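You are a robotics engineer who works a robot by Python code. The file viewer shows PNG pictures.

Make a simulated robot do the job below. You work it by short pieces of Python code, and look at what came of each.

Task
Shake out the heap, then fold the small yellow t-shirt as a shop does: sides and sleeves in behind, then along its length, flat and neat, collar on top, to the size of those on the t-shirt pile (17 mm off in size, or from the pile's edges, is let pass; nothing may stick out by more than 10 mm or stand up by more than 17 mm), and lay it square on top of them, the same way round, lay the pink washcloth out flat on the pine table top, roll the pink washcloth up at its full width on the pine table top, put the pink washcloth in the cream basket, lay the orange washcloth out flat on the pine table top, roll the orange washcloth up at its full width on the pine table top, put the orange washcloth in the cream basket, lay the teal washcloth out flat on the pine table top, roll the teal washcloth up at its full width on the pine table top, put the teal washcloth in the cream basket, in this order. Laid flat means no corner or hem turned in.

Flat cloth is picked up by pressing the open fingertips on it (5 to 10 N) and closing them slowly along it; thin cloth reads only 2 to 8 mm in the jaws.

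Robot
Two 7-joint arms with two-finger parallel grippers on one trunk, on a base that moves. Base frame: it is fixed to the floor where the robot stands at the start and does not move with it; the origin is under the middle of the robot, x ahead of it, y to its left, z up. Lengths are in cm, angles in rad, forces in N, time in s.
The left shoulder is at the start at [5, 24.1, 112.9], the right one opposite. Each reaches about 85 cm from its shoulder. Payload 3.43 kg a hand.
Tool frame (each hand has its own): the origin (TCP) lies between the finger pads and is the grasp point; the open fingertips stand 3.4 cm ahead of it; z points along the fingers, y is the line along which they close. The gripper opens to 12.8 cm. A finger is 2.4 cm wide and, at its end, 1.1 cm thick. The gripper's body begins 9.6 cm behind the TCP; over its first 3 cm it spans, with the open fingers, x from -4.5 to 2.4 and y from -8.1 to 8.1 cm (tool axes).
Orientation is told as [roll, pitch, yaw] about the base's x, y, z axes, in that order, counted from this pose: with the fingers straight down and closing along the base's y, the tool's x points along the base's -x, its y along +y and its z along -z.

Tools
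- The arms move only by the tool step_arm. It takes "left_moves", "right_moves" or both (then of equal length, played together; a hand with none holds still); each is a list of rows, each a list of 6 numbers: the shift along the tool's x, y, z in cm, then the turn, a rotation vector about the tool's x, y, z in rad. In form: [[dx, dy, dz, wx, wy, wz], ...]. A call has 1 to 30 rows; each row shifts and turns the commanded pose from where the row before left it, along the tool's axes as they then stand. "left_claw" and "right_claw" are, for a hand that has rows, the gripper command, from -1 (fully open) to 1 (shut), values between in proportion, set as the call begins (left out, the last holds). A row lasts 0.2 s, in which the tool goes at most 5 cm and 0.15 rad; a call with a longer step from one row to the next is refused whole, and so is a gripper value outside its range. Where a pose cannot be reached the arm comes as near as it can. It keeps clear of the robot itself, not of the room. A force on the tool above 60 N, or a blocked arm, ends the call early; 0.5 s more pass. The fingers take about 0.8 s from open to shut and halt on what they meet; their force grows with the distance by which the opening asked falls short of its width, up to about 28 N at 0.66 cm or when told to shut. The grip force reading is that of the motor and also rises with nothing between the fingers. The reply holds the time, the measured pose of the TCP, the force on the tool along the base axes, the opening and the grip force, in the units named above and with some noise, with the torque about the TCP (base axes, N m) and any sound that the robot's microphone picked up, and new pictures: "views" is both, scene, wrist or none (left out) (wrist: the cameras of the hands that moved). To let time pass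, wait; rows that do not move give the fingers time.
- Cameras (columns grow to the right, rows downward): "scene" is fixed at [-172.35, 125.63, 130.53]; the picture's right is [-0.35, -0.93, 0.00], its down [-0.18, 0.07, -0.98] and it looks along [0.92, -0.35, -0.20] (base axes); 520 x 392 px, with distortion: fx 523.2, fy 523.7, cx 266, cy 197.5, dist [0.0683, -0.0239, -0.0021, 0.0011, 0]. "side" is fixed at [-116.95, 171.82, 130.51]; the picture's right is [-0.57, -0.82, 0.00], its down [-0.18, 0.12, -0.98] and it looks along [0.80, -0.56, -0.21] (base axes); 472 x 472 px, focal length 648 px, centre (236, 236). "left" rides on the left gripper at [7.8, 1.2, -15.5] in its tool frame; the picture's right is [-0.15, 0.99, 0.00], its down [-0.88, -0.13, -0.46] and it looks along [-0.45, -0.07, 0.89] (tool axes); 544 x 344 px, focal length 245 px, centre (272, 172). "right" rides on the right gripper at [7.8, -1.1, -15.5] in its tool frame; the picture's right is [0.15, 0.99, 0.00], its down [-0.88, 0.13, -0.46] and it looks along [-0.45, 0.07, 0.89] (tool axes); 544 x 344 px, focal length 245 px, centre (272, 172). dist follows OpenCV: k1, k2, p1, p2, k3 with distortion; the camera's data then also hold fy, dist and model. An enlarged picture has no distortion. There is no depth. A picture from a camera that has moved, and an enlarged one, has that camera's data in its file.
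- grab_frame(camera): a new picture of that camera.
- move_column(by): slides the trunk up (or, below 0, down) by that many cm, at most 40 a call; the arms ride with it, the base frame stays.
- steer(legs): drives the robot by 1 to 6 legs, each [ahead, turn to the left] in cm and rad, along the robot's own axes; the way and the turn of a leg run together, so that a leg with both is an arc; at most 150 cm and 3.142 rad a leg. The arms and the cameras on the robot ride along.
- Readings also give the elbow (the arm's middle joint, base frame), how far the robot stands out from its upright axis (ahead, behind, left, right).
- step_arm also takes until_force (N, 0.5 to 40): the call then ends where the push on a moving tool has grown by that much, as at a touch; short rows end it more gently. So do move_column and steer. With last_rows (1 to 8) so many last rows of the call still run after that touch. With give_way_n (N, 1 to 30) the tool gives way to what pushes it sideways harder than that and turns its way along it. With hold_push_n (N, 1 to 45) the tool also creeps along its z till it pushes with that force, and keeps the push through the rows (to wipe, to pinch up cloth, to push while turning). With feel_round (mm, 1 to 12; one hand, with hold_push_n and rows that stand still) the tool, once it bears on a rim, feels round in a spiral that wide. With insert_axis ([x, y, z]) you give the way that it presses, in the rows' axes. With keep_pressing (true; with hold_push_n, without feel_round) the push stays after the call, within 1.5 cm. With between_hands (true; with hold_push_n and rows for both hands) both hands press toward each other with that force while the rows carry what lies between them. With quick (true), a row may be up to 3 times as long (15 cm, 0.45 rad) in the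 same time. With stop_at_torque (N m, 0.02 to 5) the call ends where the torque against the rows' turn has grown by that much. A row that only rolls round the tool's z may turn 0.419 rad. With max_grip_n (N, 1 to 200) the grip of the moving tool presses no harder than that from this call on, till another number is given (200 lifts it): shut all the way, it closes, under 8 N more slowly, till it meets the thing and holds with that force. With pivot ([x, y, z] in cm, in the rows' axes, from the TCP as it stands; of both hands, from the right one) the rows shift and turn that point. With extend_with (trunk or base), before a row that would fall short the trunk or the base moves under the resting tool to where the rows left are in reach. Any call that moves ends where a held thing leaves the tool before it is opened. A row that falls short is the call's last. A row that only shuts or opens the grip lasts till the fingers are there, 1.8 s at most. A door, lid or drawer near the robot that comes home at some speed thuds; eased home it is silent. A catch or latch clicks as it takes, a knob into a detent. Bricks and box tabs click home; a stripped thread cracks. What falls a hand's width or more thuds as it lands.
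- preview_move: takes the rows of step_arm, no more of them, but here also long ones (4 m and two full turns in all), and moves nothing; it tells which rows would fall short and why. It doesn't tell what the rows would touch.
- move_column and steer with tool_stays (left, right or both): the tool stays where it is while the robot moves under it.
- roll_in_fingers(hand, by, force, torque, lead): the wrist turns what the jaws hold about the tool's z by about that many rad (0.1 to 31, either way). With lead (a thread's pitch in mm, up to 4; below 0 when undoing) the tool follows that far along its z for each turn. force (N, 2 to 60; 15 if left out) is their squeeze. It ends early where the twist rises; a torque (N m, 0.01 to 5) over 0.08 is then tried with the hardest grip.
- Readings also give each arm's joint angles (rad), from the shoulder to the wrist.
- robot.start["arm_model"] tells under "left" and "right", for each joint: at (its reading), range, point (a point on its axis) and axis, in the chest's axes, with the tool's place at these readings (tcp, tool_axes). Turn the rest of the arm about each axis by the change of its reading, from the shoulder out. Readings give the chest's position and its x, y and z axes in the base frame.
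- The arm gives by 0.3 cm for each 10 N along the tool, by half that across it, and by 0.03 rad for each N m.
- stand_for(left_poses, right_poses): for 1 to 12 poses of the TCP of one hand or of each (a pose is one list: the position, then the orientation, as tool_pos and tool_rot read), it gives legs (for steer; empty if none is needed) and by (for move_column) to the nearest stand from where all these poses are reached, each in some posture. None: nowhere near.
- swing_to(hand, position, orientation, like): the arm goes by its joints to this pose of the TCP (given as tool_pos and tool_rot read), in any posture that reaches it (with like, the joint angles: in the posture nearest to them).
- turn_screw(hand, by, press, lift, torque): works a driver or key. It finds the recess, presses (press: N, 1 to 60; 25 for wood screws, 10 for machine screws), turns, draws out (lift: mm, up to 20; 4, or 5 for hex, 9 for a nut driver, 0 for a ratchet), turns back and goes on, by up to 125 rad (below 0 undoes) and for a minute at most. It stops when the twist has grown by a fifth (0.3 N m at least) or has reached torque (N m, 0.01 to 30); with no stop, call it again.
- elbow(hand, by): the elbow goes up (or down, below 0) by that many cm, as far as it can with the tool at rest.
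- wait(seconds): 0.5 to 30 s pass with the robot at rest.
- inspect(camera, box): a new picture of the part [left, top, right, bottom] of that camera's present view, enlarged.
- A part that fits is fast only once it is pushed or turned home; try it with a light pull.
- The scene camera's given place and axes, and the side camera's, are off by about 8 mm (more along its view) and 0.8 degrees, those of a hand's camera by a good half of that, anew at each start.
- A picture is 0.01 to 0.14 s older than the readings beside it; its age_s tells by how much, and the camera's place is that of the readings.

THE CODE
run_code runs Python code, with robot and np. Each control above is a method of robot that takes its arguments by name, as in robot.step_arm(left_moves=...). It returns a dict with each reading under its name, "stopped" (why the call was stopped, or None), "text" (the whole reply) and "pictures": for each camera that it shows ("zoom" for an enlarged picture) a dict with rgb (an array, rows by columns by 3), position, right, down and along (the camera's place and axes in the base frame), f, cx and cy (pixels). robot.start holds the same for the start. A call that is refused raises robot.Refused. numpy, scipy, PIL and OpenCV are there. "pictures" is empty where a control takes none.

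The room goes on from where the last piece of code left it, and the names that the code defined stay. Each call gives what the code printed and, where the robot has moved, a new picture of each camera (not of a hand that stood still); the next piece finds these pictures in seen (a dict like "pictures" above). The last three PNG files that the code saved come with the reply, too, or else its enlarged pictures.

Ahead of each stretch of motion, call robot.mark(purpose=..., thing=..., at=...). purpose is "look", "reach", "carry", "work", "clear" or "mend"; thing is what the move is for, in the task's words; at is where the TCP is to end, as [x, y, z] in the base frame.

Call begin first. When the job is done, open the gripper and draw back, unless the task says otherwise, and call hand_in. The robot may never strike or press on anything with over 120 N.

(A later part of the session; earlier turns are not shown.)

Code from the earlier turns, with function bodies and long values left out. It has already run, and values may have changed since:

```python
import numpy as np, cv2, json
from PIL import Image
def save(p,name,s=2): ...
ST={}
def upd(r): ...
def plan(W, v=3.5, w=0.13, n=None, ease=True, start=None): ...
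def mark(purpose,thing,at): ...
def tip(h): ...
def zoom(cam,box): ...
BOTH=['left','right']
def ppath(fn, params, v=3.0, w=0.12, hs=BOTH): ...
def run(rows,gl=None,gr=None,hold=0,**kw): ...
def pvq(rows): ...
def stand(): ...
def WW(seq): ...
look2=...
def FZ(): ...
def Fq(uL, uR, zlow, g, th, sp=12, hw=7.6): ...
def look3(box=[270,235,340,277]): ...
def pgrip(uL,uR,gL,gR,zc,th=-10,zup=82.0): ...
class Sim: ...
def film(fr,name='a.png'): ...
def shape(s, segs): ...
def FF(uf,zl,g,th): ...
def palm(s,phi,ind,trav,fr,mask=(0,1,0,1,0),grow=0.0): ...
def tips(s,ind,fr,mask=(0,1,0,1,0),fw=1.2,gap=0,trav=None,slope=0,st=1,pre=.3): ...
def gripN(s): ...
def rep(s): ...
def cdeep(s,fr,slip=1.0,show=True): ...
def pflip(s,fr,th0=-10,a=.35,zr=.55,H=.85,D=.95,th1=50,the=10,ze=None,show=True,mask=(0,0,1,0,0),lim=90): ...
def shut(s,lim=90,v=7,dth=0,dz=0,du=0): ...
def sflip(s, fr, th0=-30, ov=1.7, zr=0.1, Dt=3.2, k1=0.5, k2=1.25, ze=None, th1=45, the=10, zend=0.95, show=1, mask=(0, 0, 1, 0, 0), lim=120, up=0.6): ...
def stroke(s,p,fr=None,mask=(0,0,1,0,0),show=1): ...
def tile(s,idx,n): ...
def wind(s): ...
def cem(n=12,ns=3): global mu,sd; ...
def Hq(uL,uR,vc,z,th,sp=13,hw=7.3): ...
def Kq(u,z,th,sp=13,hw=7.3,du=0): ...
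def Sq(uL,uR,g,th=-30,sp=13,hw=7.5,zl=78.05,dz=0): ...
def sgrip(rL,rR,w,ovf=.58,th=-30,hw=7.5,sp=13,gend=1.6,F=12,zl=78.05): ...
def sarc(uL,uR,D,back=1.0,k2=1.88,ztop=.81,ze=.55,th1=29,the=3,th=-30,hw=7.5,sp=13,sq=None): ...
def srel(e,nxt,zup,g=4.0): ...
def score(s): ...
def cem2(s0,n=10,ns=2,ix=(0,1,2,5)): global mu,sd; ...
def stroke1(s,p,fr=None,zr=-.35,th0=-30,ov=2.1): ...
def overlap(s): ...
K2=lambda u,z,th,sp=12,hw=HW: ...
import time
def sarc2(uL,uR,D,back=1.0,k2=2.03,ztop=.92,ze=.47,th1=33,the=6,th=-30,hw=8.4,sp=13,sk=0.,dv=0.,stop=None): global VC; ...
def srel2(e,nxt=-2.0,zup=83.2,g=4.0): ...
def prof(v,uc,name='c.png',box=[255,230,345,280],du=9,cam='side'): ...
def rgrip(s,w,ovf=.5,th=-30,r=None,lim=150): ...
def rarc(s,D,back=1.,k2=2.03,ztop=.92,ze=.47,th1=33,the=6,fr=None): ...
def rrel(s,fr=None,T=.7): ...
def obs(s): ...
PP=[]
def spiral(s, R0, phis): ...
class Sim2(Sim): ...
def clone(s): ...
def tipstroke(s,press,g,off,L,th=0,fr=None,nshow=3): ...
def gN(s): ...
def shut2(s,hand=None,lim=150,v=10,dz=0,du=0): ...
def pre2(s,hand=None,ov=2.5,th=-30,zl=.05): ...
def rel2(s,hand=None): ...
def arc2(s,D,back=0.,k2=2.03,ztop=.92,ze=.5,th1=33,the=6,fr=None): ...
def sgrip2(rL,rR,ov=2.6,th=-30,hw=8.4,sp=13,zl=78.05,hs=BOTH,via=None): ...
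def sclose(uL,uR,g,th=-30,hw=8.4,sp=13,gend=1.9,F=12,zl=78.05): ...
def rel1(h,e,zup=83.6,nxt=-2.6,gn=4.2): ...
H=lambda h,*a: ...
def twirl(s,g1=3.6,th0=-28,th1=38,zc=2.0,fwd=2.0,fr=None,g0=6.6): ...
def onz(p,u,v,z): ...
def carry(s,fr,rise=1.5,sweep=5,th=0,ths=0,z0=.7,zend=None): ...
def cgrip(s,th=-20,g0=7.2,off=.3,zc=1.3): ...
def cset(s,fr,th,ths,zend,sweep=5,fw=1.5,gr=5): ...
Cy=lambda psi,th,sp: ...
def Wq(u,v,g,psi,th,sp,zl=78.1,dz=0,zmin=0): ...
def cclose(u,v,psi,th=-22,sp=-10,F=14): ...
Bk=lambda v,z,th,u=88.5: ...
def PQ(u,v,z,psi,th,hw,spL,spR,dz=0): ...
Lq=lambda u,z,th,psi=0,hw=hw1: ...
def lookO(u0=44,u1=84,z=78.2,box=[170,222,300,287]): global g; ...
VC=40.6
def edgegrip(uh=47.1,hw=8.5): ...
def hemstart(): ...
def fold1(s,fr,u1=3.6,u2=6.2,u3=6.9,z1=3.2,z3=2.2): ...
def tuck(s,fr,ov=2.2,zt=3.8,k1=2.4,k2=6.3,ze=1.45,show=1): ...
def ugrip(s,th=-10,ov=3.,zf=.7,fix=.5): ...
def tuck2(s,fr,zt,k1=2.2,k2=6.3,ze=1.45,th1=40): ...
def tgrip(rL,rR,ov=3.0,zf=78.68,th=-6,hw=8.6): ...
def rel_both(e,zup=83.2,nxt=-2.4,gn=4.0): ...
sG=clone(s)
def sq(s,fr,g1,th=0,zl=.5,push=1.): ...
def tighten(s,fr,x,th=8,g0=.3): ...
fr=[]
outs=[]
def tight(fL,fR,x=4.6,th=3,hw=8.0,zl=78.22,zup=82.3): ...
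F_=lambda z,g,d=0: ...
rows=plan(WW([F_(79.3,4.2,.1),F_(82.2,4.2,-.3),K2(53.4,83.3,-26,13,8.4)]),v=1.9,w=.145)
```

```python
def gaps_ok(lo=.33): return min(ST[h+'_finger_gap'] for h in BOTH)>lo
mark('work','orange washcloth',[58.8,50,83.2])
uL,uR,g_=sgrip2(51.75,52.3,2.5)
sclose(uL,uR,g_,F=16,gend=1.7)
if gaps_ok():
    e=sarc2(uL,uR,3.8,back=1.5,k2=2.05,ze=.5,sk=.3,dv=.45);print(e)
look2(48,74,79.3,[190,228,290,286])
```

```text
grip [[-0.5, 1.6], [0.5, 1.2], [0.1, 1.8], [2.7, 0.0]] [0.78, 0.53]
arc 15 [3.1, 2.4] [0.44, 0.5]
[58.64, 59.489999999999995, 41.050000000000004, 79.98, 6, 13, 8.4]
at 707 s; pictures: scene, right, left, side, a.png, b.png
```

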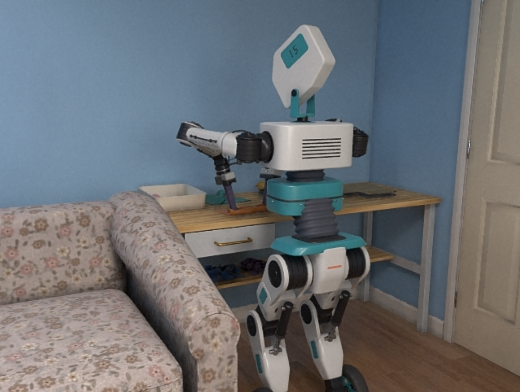

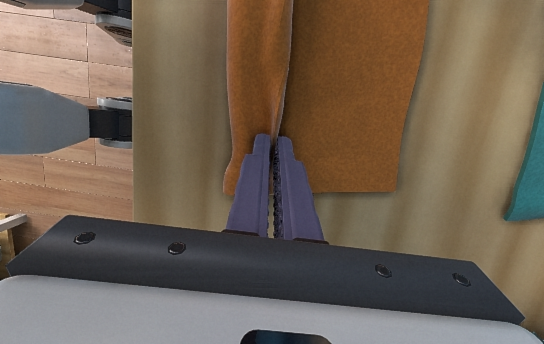

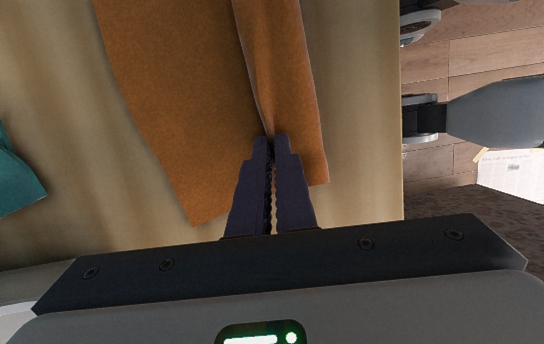

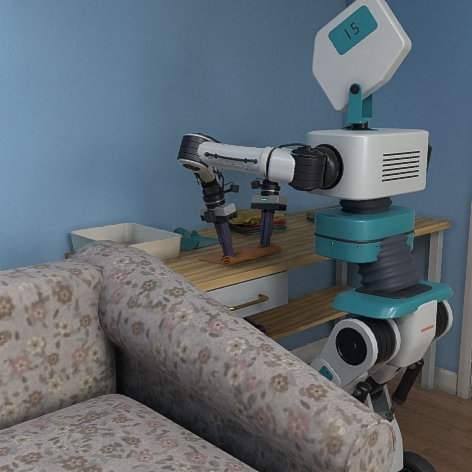

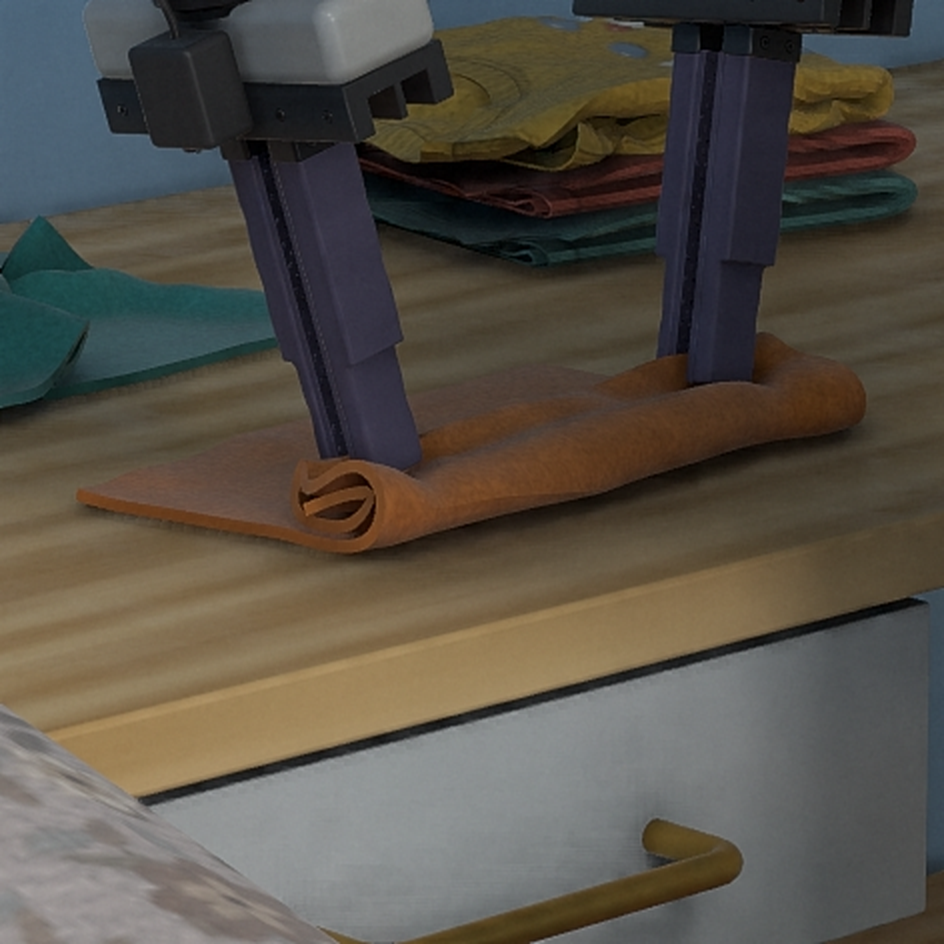

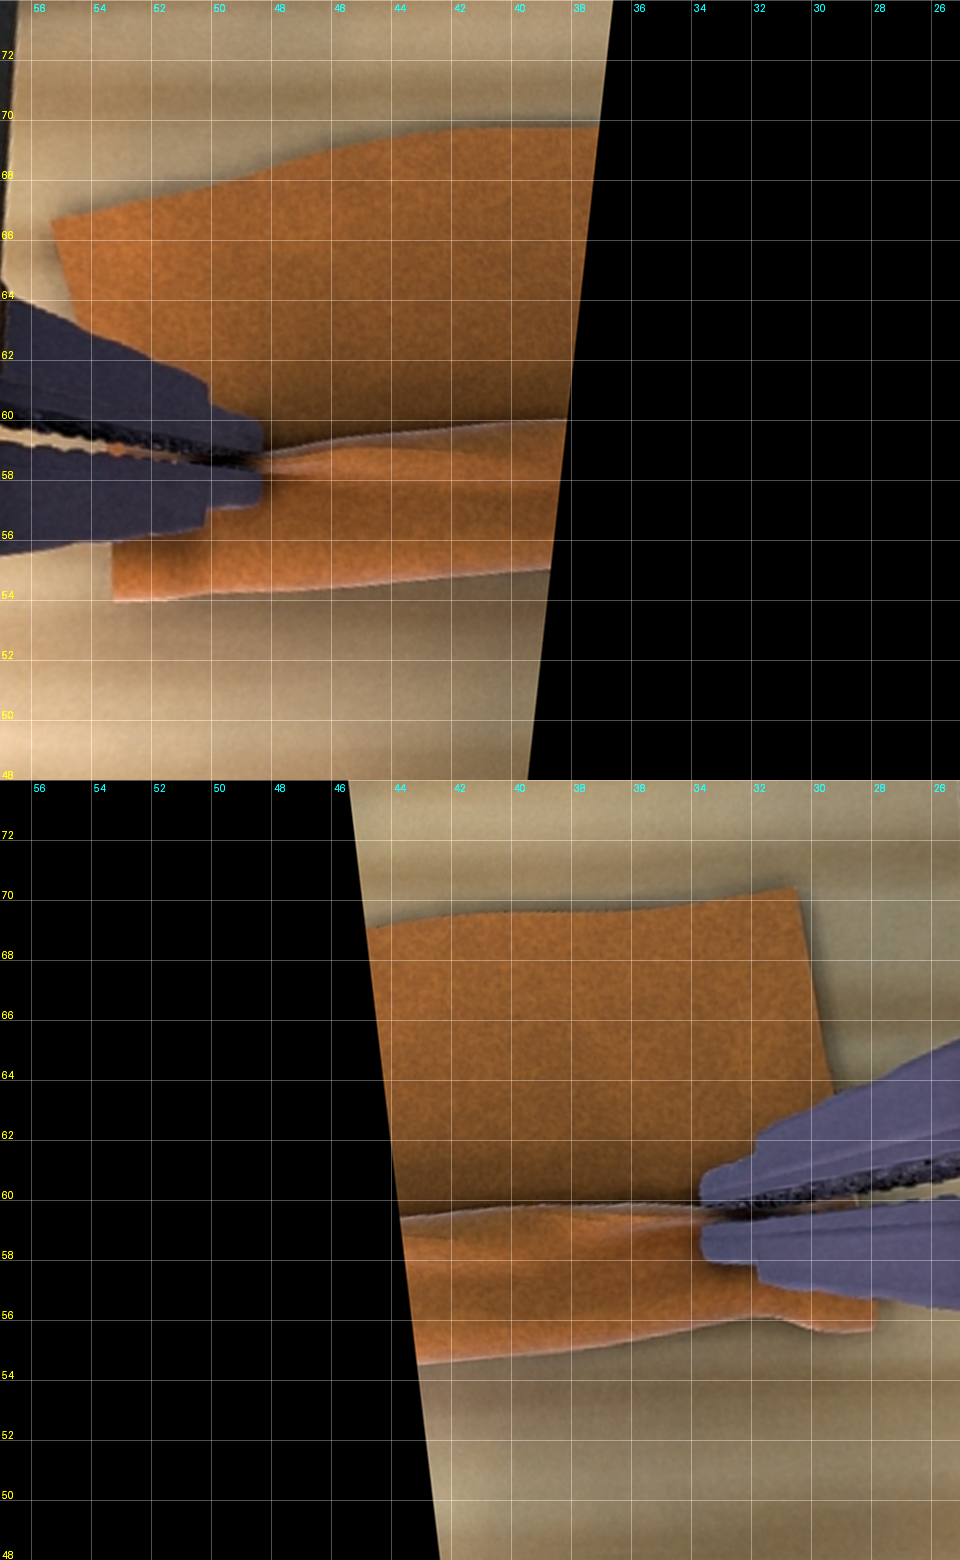

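```python
def change(h,e,r,ov=2.65,zup=83.5,th=-30,sp=13,hw=8.4,zl=78.05):
    uL,uR,_,z,the,sp0,hw0=e;k='g'+h[0];H=lambda *a:{h:Hq(*a)[h]};g=(ov+1)/np.cos(np.radians(th));u=r+ov-(ov+1)/2
    run(plan(WW([H(uL+.9,uR+.9,VC,z+.2,the/2,sp0,hw0)]),n=2,ease=False),max_grip_n=200,**{k:ST[h+'_finger_gap']+1.7})
    run(plan(WW([H(uL+1.0,uR+1.0,VC,zup-.7,-5,sp0,hw0)]),n=2,ease=False))
    W=[H(u+.6,u+.6,VC,zup,-25,sp,hw),{h:Sq(u-.3,u-.3,g,th,sp,hw,zl,1.9)[h]},{h:Sq(u,u,g,th,sp,hw,zl)[h]}]
    rows=plan(WW(W),v=1.9,w=0.145);assert pvq(rows)=='OK',pvq(rows);run(rows,**{k:g});return u,g
mark('work','orange washcloth',[60.5,50.4,83.4])
uR,g_=change('right',e,55.8,zup=83.3);uL,g_=change('left',e,54.4,zup=83.3)
save(zoom('side',[190,228,290,286]),'c.png',1)
sclose(uL,uR,g_,F=16,gend=1.9)
if gaps_ok():
    e=sarc2(uL,uR,4.0,back=(1.8,3.0),k2=2.05,ze=.52,sk=.3,dv=.45);print(e)
look2(48,72,79.5,[185,228,285,286])
```

```text
grip [[1.0, 1.0], [-0.3, -0.4], [1.0, 2.2], [1.9, 4.7]] [0.76, 0.97]
arc 16 [5.1, 4.6] [0.55, 0.63]
[61.475, 61.97499999999999, 41.50000000000001, 80.16, 6, 13, 8.4]
at 722 s; pictures: scene, right, left, side, c.png, a.png, b.png
```

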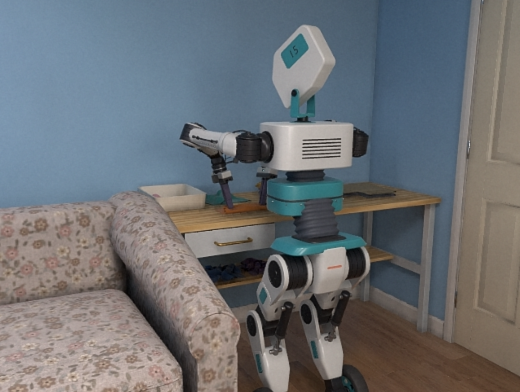

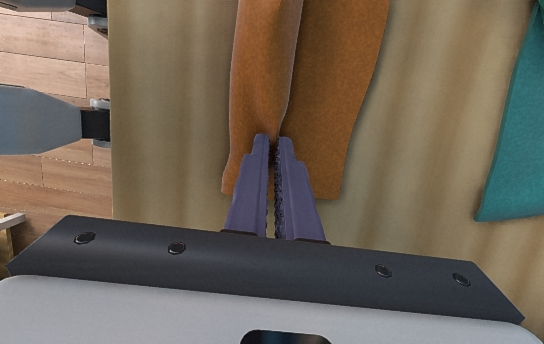

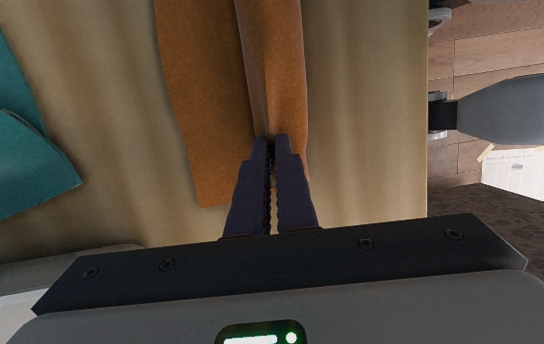

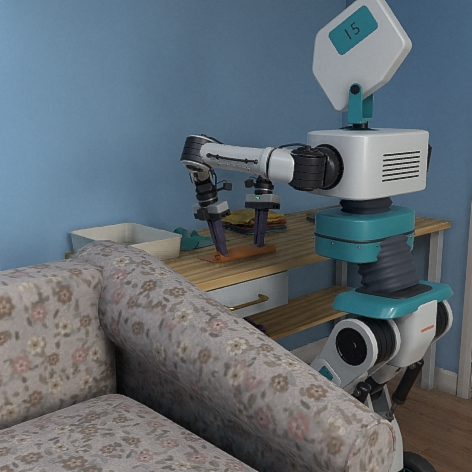

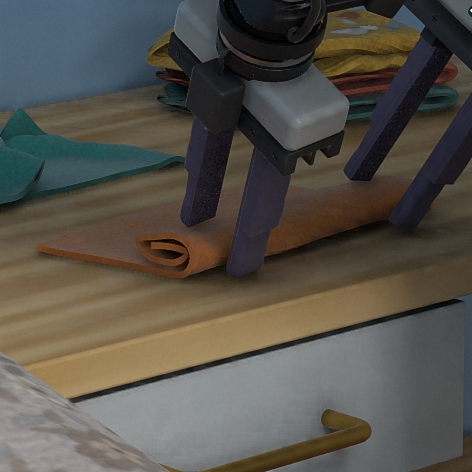

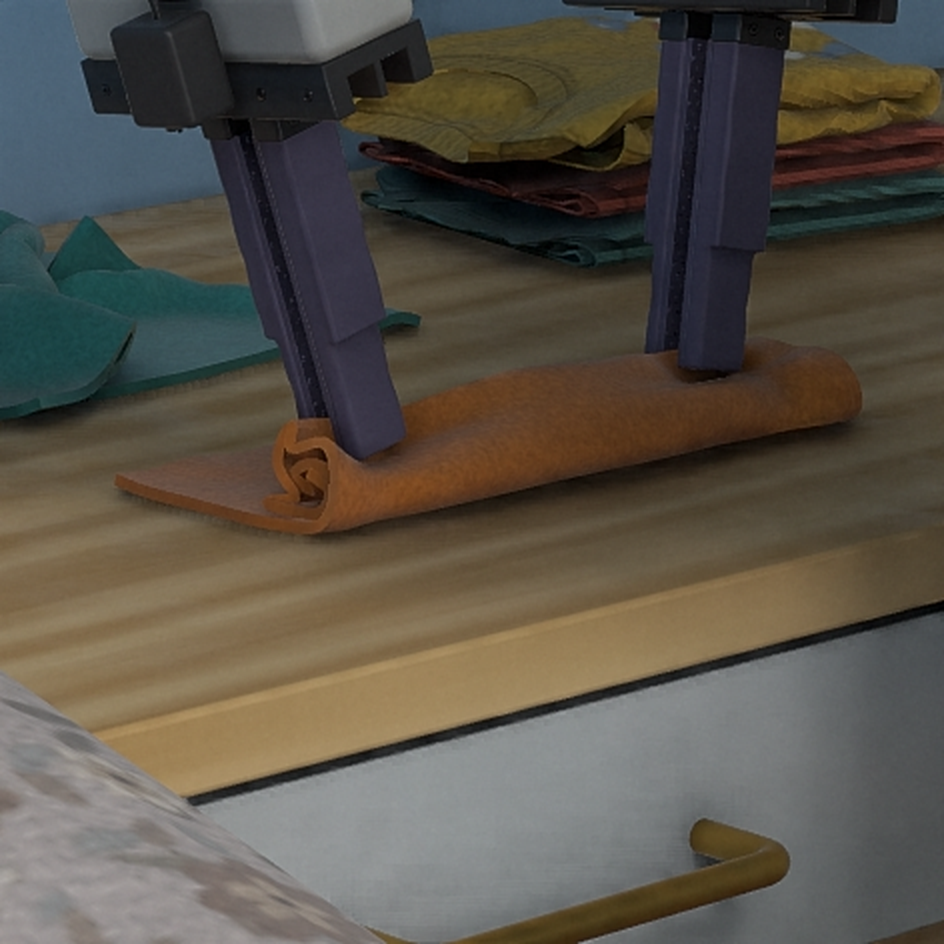

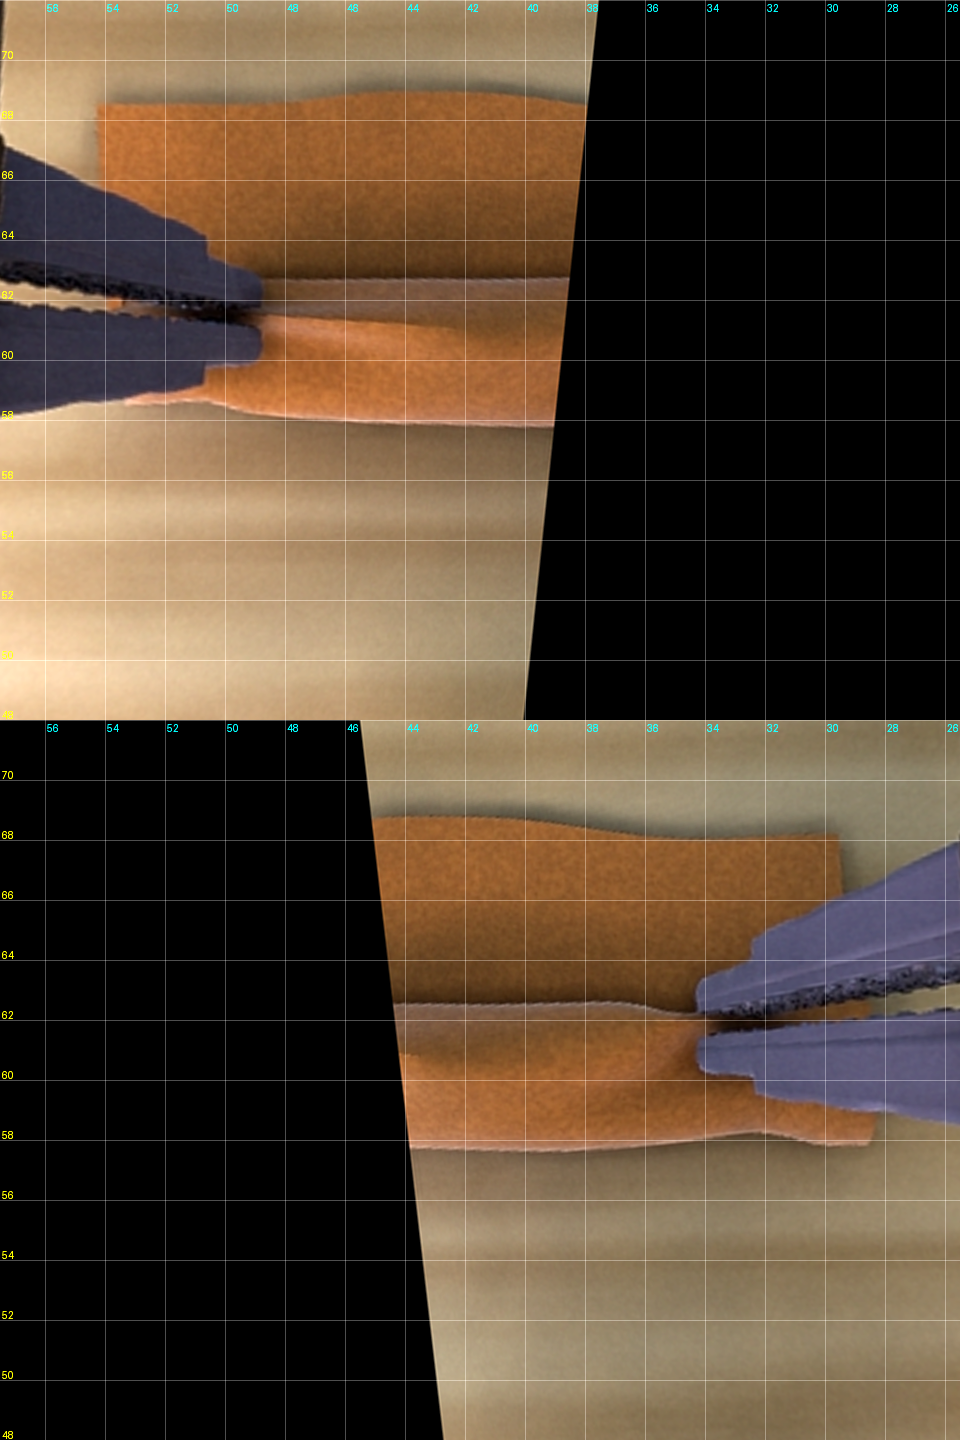

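```python
mark('work','orange washcloth',[57,50.6,82.6])
uR,g_=change('right',e,58.2,zup=83.8);uL,g_=change('left',e,58.4,zup=83.8)
look2(50,72,79.6,[185,228,285,286])
```

```text
at 729 s; pictures: scene, right, left, side, a.png, b.png
```

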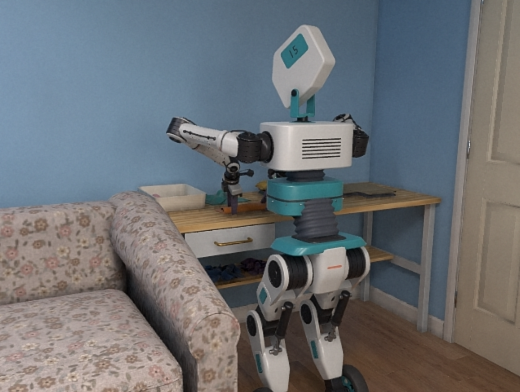

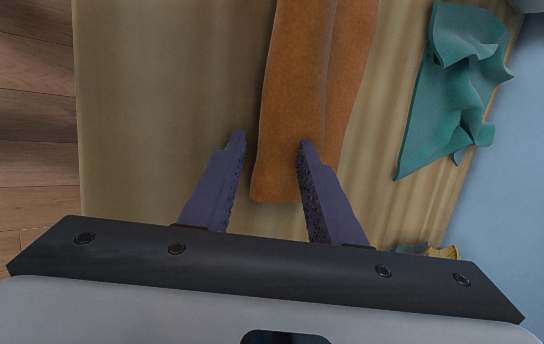

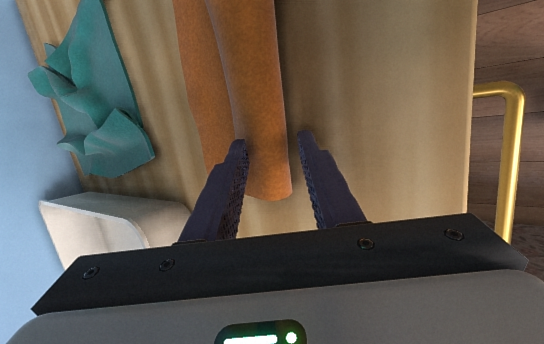

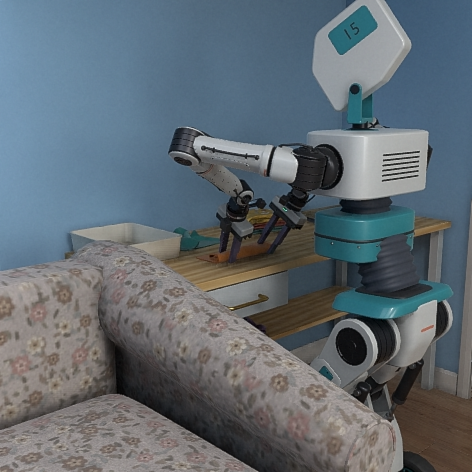

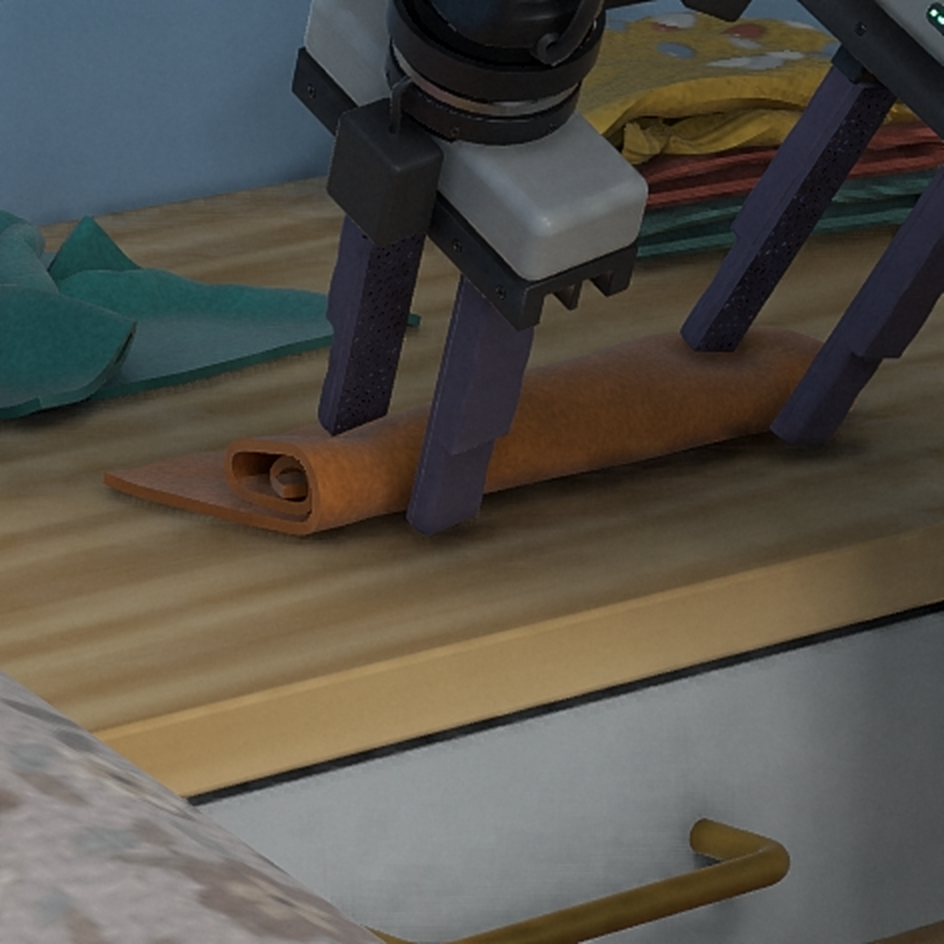

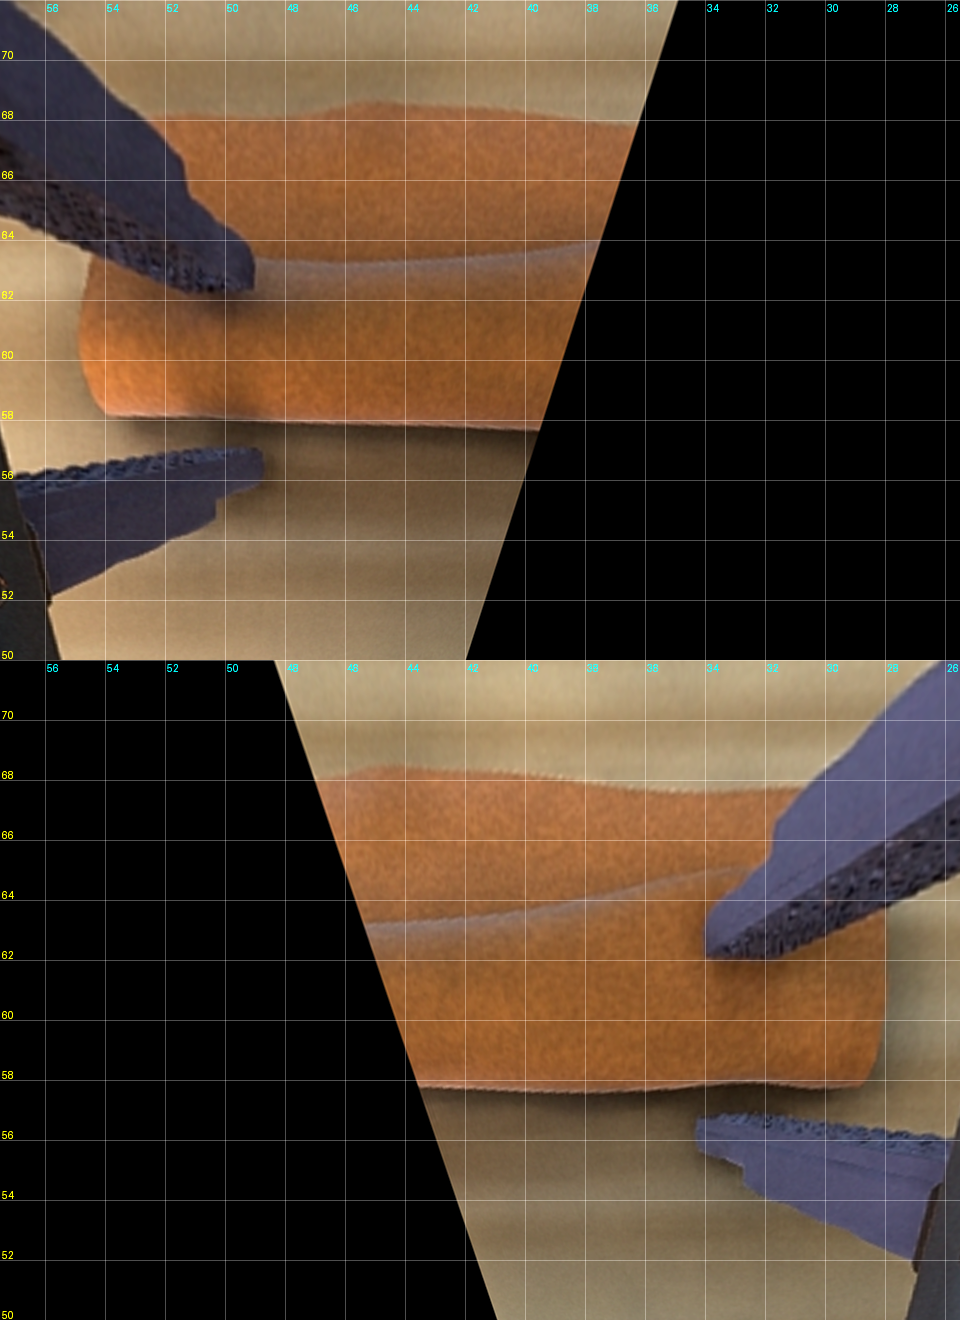

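```python
mark('work','orange washcloth',[63.6,50.9,83.6])
uR+=.3;uL+=.1
sclose(uL,uR,g_,F=16,gend=2.0)
if gaps_ok():
    e=sarc2(uL,uR,4.2,back=(3.8,3.9),k2=2.1,ze=.53,th1=31,sk=0,dv=.1);print(e)
look2(52,72,79.6,[180,226,280,284])
```

```text
grip [[-0.7, 0.7], [1.1, 0.7], [1.6, 2.1], [4.7, 3.3]] [1.05, 1.09]
arc 17 [5.3, 5.8] [0.84, 0.69]
[64.345, 64.245, 41.60000000000001, 80.306, 6, 13, 8.4]
at 737 s; pictures: scene, right, left, side, a.png, b.png
```

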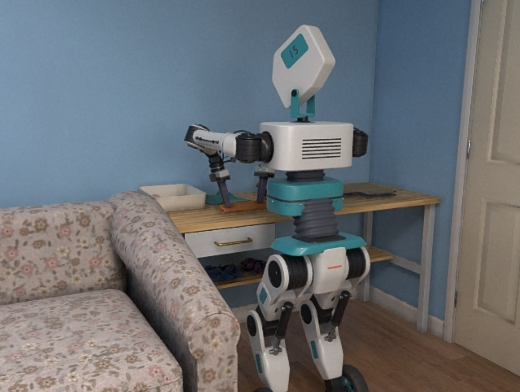

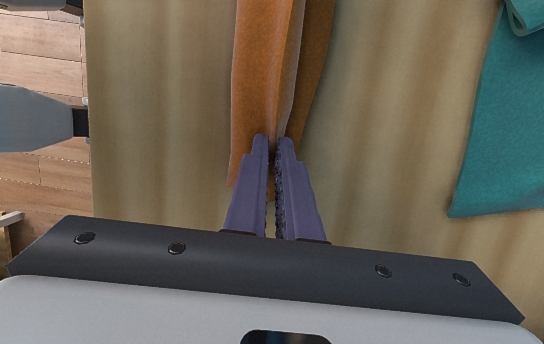

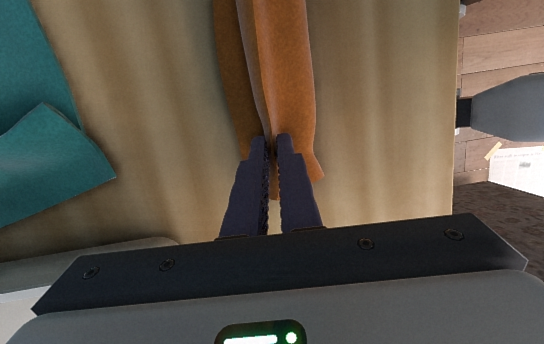

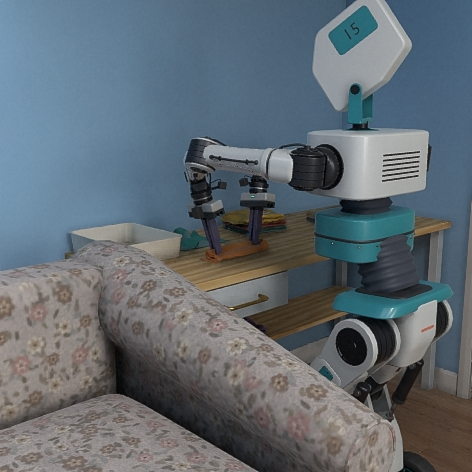

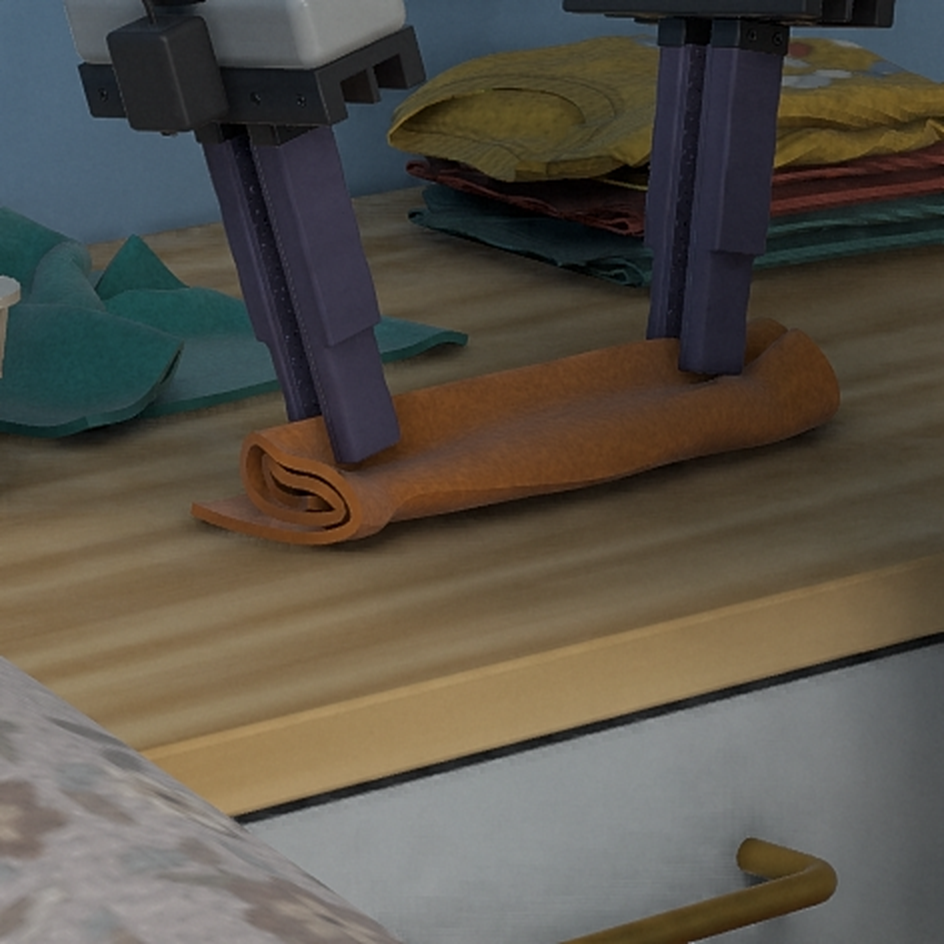

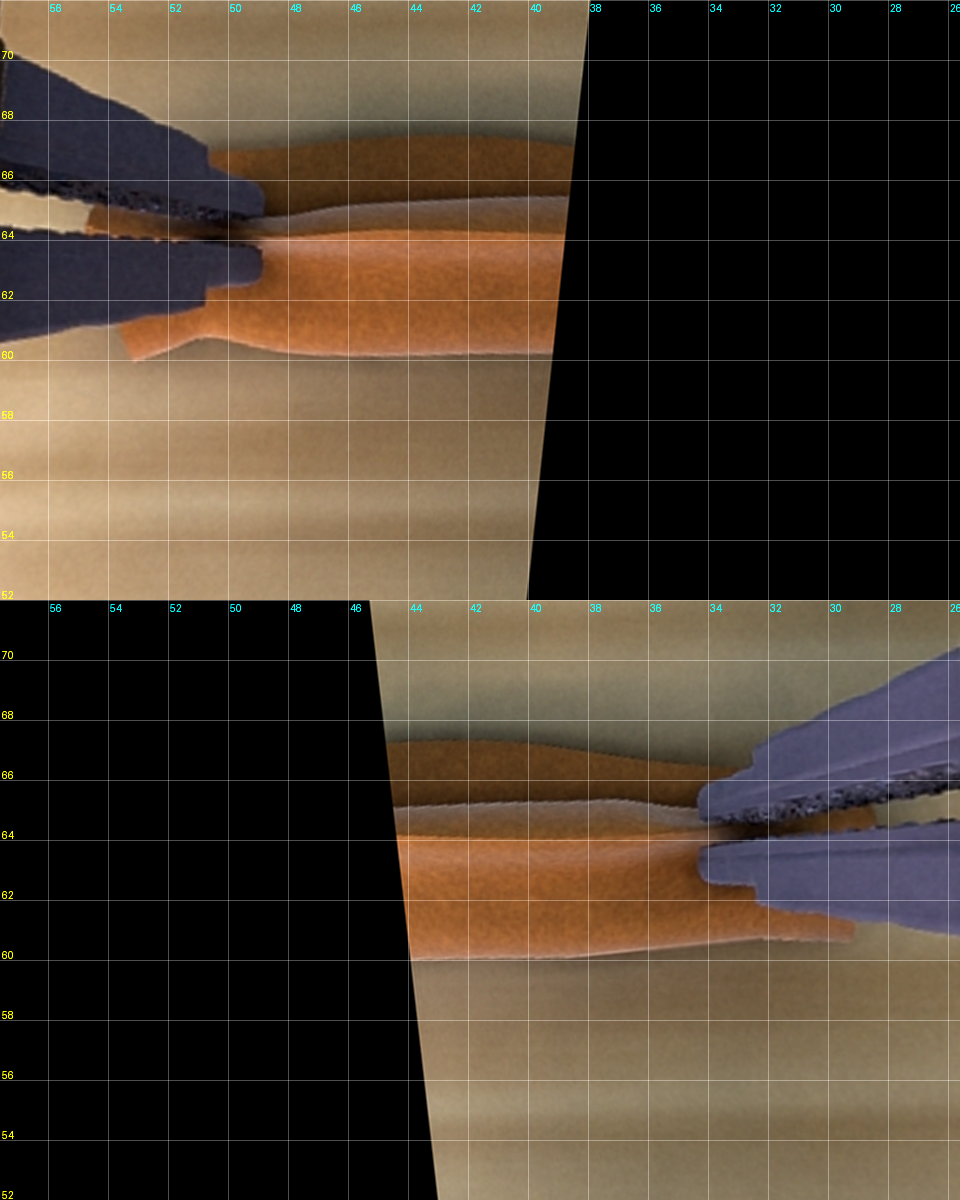

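```python
PE5=[dict(PP[i],mt=m,G=G) for i,m,G in zip([39,35,37,19,31,38],[.08,.1,.13,.16,.1,.2],[250,250,200,250,150,250])]
s=Sim2(PE5);spiral(s,2.36,[-110]*6);s.put((2.5,5,.5,0));s.move((2.5,3.4,.5,0));s.rest(.5);s.put((0,20,0,0));sH=clone(s);fr=[s.pic()]
def tt(s): return (s.X[4::10,-1].real-s.X[4::10].real.min(1)).round(1)
print(tt(s));pre2(s,ov=3.0);shut2(s,dz=-.21,lim=220);sH2=clone(s);print(tt(s));t0=time.time()
for kw in [dict(k2=2.07,ztop=.9,ze=.52,th1=30,the=6),dict(k2=2.07,ztop=.9,ze=.5,th1=35,the=25),dict(k2=2.6,ztop=.75,ze=.45,th1=30,the=10),dict(k2=2.0,ztop=.85,ze=.38,th1=35,the=15)]:
    s=clone(sH2);arc2(s,4.4,**kw);fr.append(s.pic());a=tt(s);u,z,g,t=s.f.T.copy();tn=np.tan(np.radians(t));s.move((u+.9,z+.4,g+1.8,t),(u+.9+2.5*tn,z+3,g+1.8,t*.7),v=10);s.put((0,20,0,0));s.rest(.5);fr.append(s.pic());print(kw,a,tt(s))
Image.fromarray(np.vstack(fr)).save('c.png');print(time.time()-t0)
```

```text
[7.4 7.3 7.2 7.3 7.2 7.2]
[7.9 8.  8.  7.9 7.9 7.9]
{'k2': 2.07, 'ztop': 0.9, 'ze': 0.52, 'th1': 30, 'the': 6} [3.8 3.6 3.6 3.6 3.6 3.5] [3.8 3.7 3.8 3.6 3.7 3.5]
{'k2': 2.07, 'ztop': 0.9, 'ze': 0.5, 'th1': 35, 'the': 25} [3.5 3.3 3.3 3.3 3.3 3.2] [3.7 3.6 3.6 3.3 3.5 3.3]
{'k2': 2.6, 'ztop': 0.75, 'ze': 0.45, 'th1': 30, 'the': 10} [3.5 3.5 3.4 3.5 3.5 3.4] [3.6 3.6 3.6 3.4 3.5 3.3]
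{'k2': 2.0, 'ztop': 0.85, 'ze': 0.38, 'th1': 35, 'the': 15} [3.3 3.3 3.3 3.3 3.3 3.2] [3.2 3.2 3.2 3.2 3.2 3.1]
26.139722108840942
at 737 s; pictures: c.png
```

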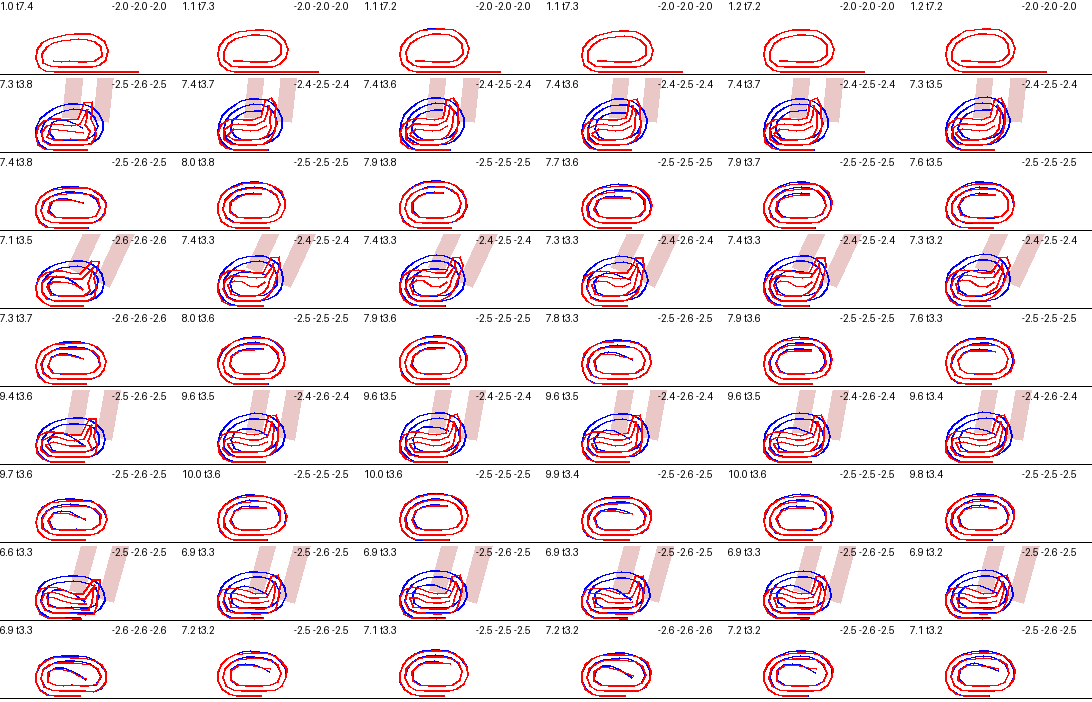

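```python
mark('work','orange washcloth',[59.5,50.7,82.6])
r=upd(robot.steer(legs=[[13.3,0]],tool_stays='both'));print(r['stopped'],np.round(stand(),1),[tip(h).round(2) for h in BOTH],FZ())
uR,g_=change('right',e,60.8,zup=84.2);uL,g_=change('left',e,60.7,zup=84.2)
look2(52,72,79.6,[180,226,280,284])
```

```text
None [ 21.8  40.4 112.7  -0.1] [array([64.33, 49.93, 80.28]), array([64.34, 33.29, 80.37])] [5.5, 7.8]
at 748 s; pictures: scene, right, left, side, a.png, b.png
```

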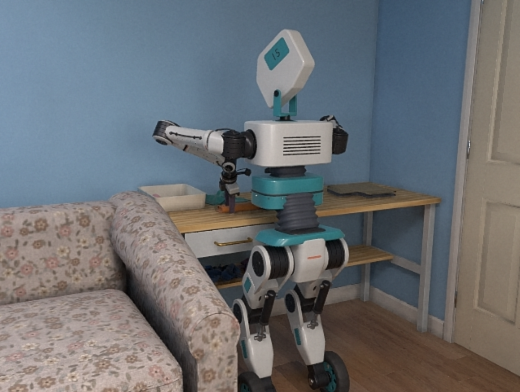

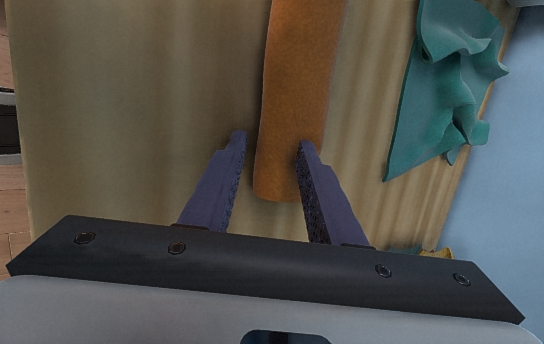

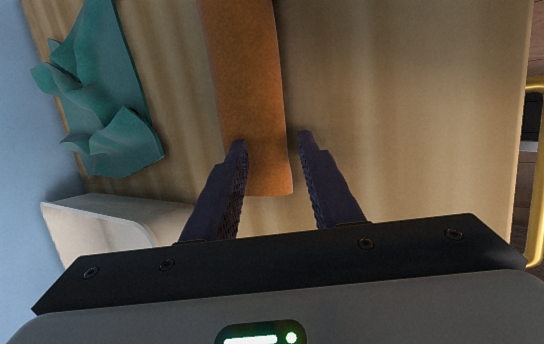

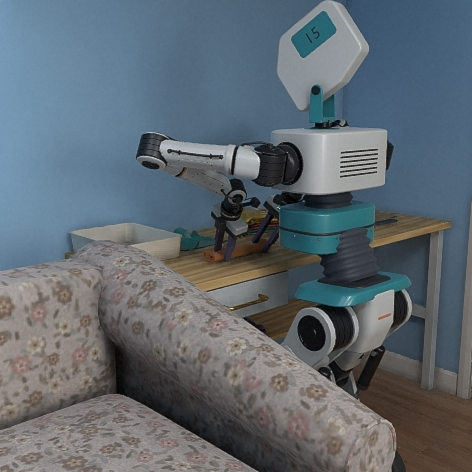

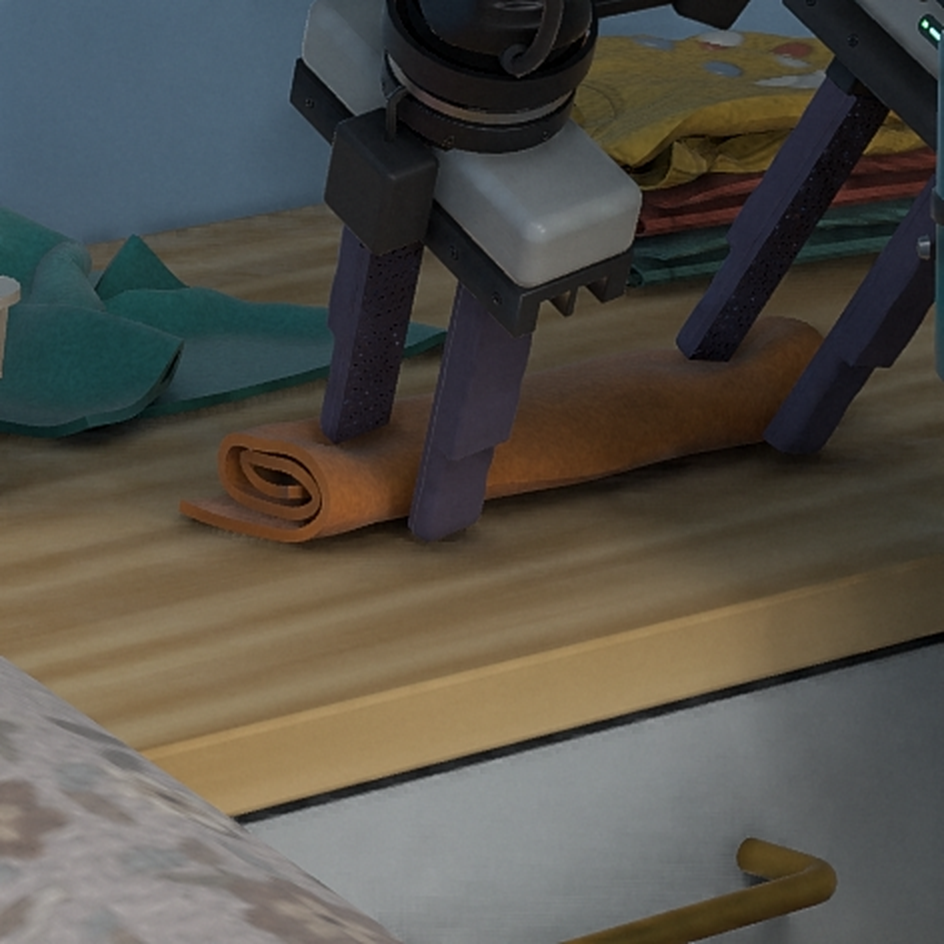

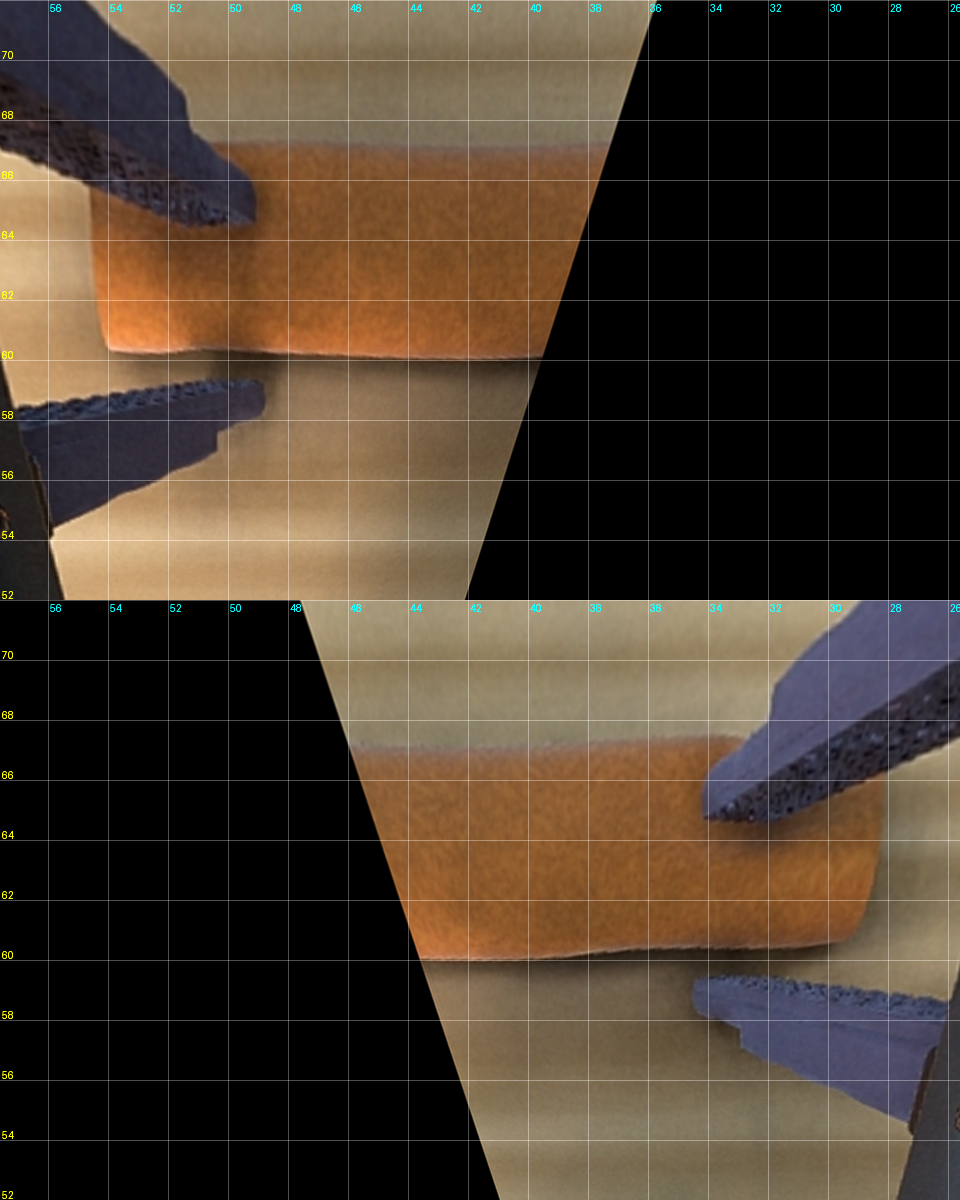

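```python
mark('work','orange washcloth',[67.5,51,83.5])
uL+=.1;uR+=.1
sclose(uL,uR,g_,F=18,gend=2.1)
if gaps_ok(.6):
    z=(tip('left')[2]+tip('right')[2])/2;U0=(uL+uR)/2;print(U0)
    rows=ppath(K2,[[U0,z,-30,13,8.4],[U0-1.3,80.8,-14,13,8.4],[U0-1.2,82.3,10,15,8.4],[U0+.6,82.8,38,17,8.4]],v=1.3,w=.14);print(pvq(rows));run(rows);print(FZ(),[ST[h+'_finger_gap'] for h in BOTH])
look3([180,222,280,282])
```

```text
grip [[2.1, 2.0], [-0.3, 1.6], [2.3, 2.7], [4.7, 6.5]] [0.88, 1.34]
61.675
OK
[3.9, 2.2] [0.55, 1.09]
at 755 s; pictures: scene, right, left, side, a.png, b.png
```

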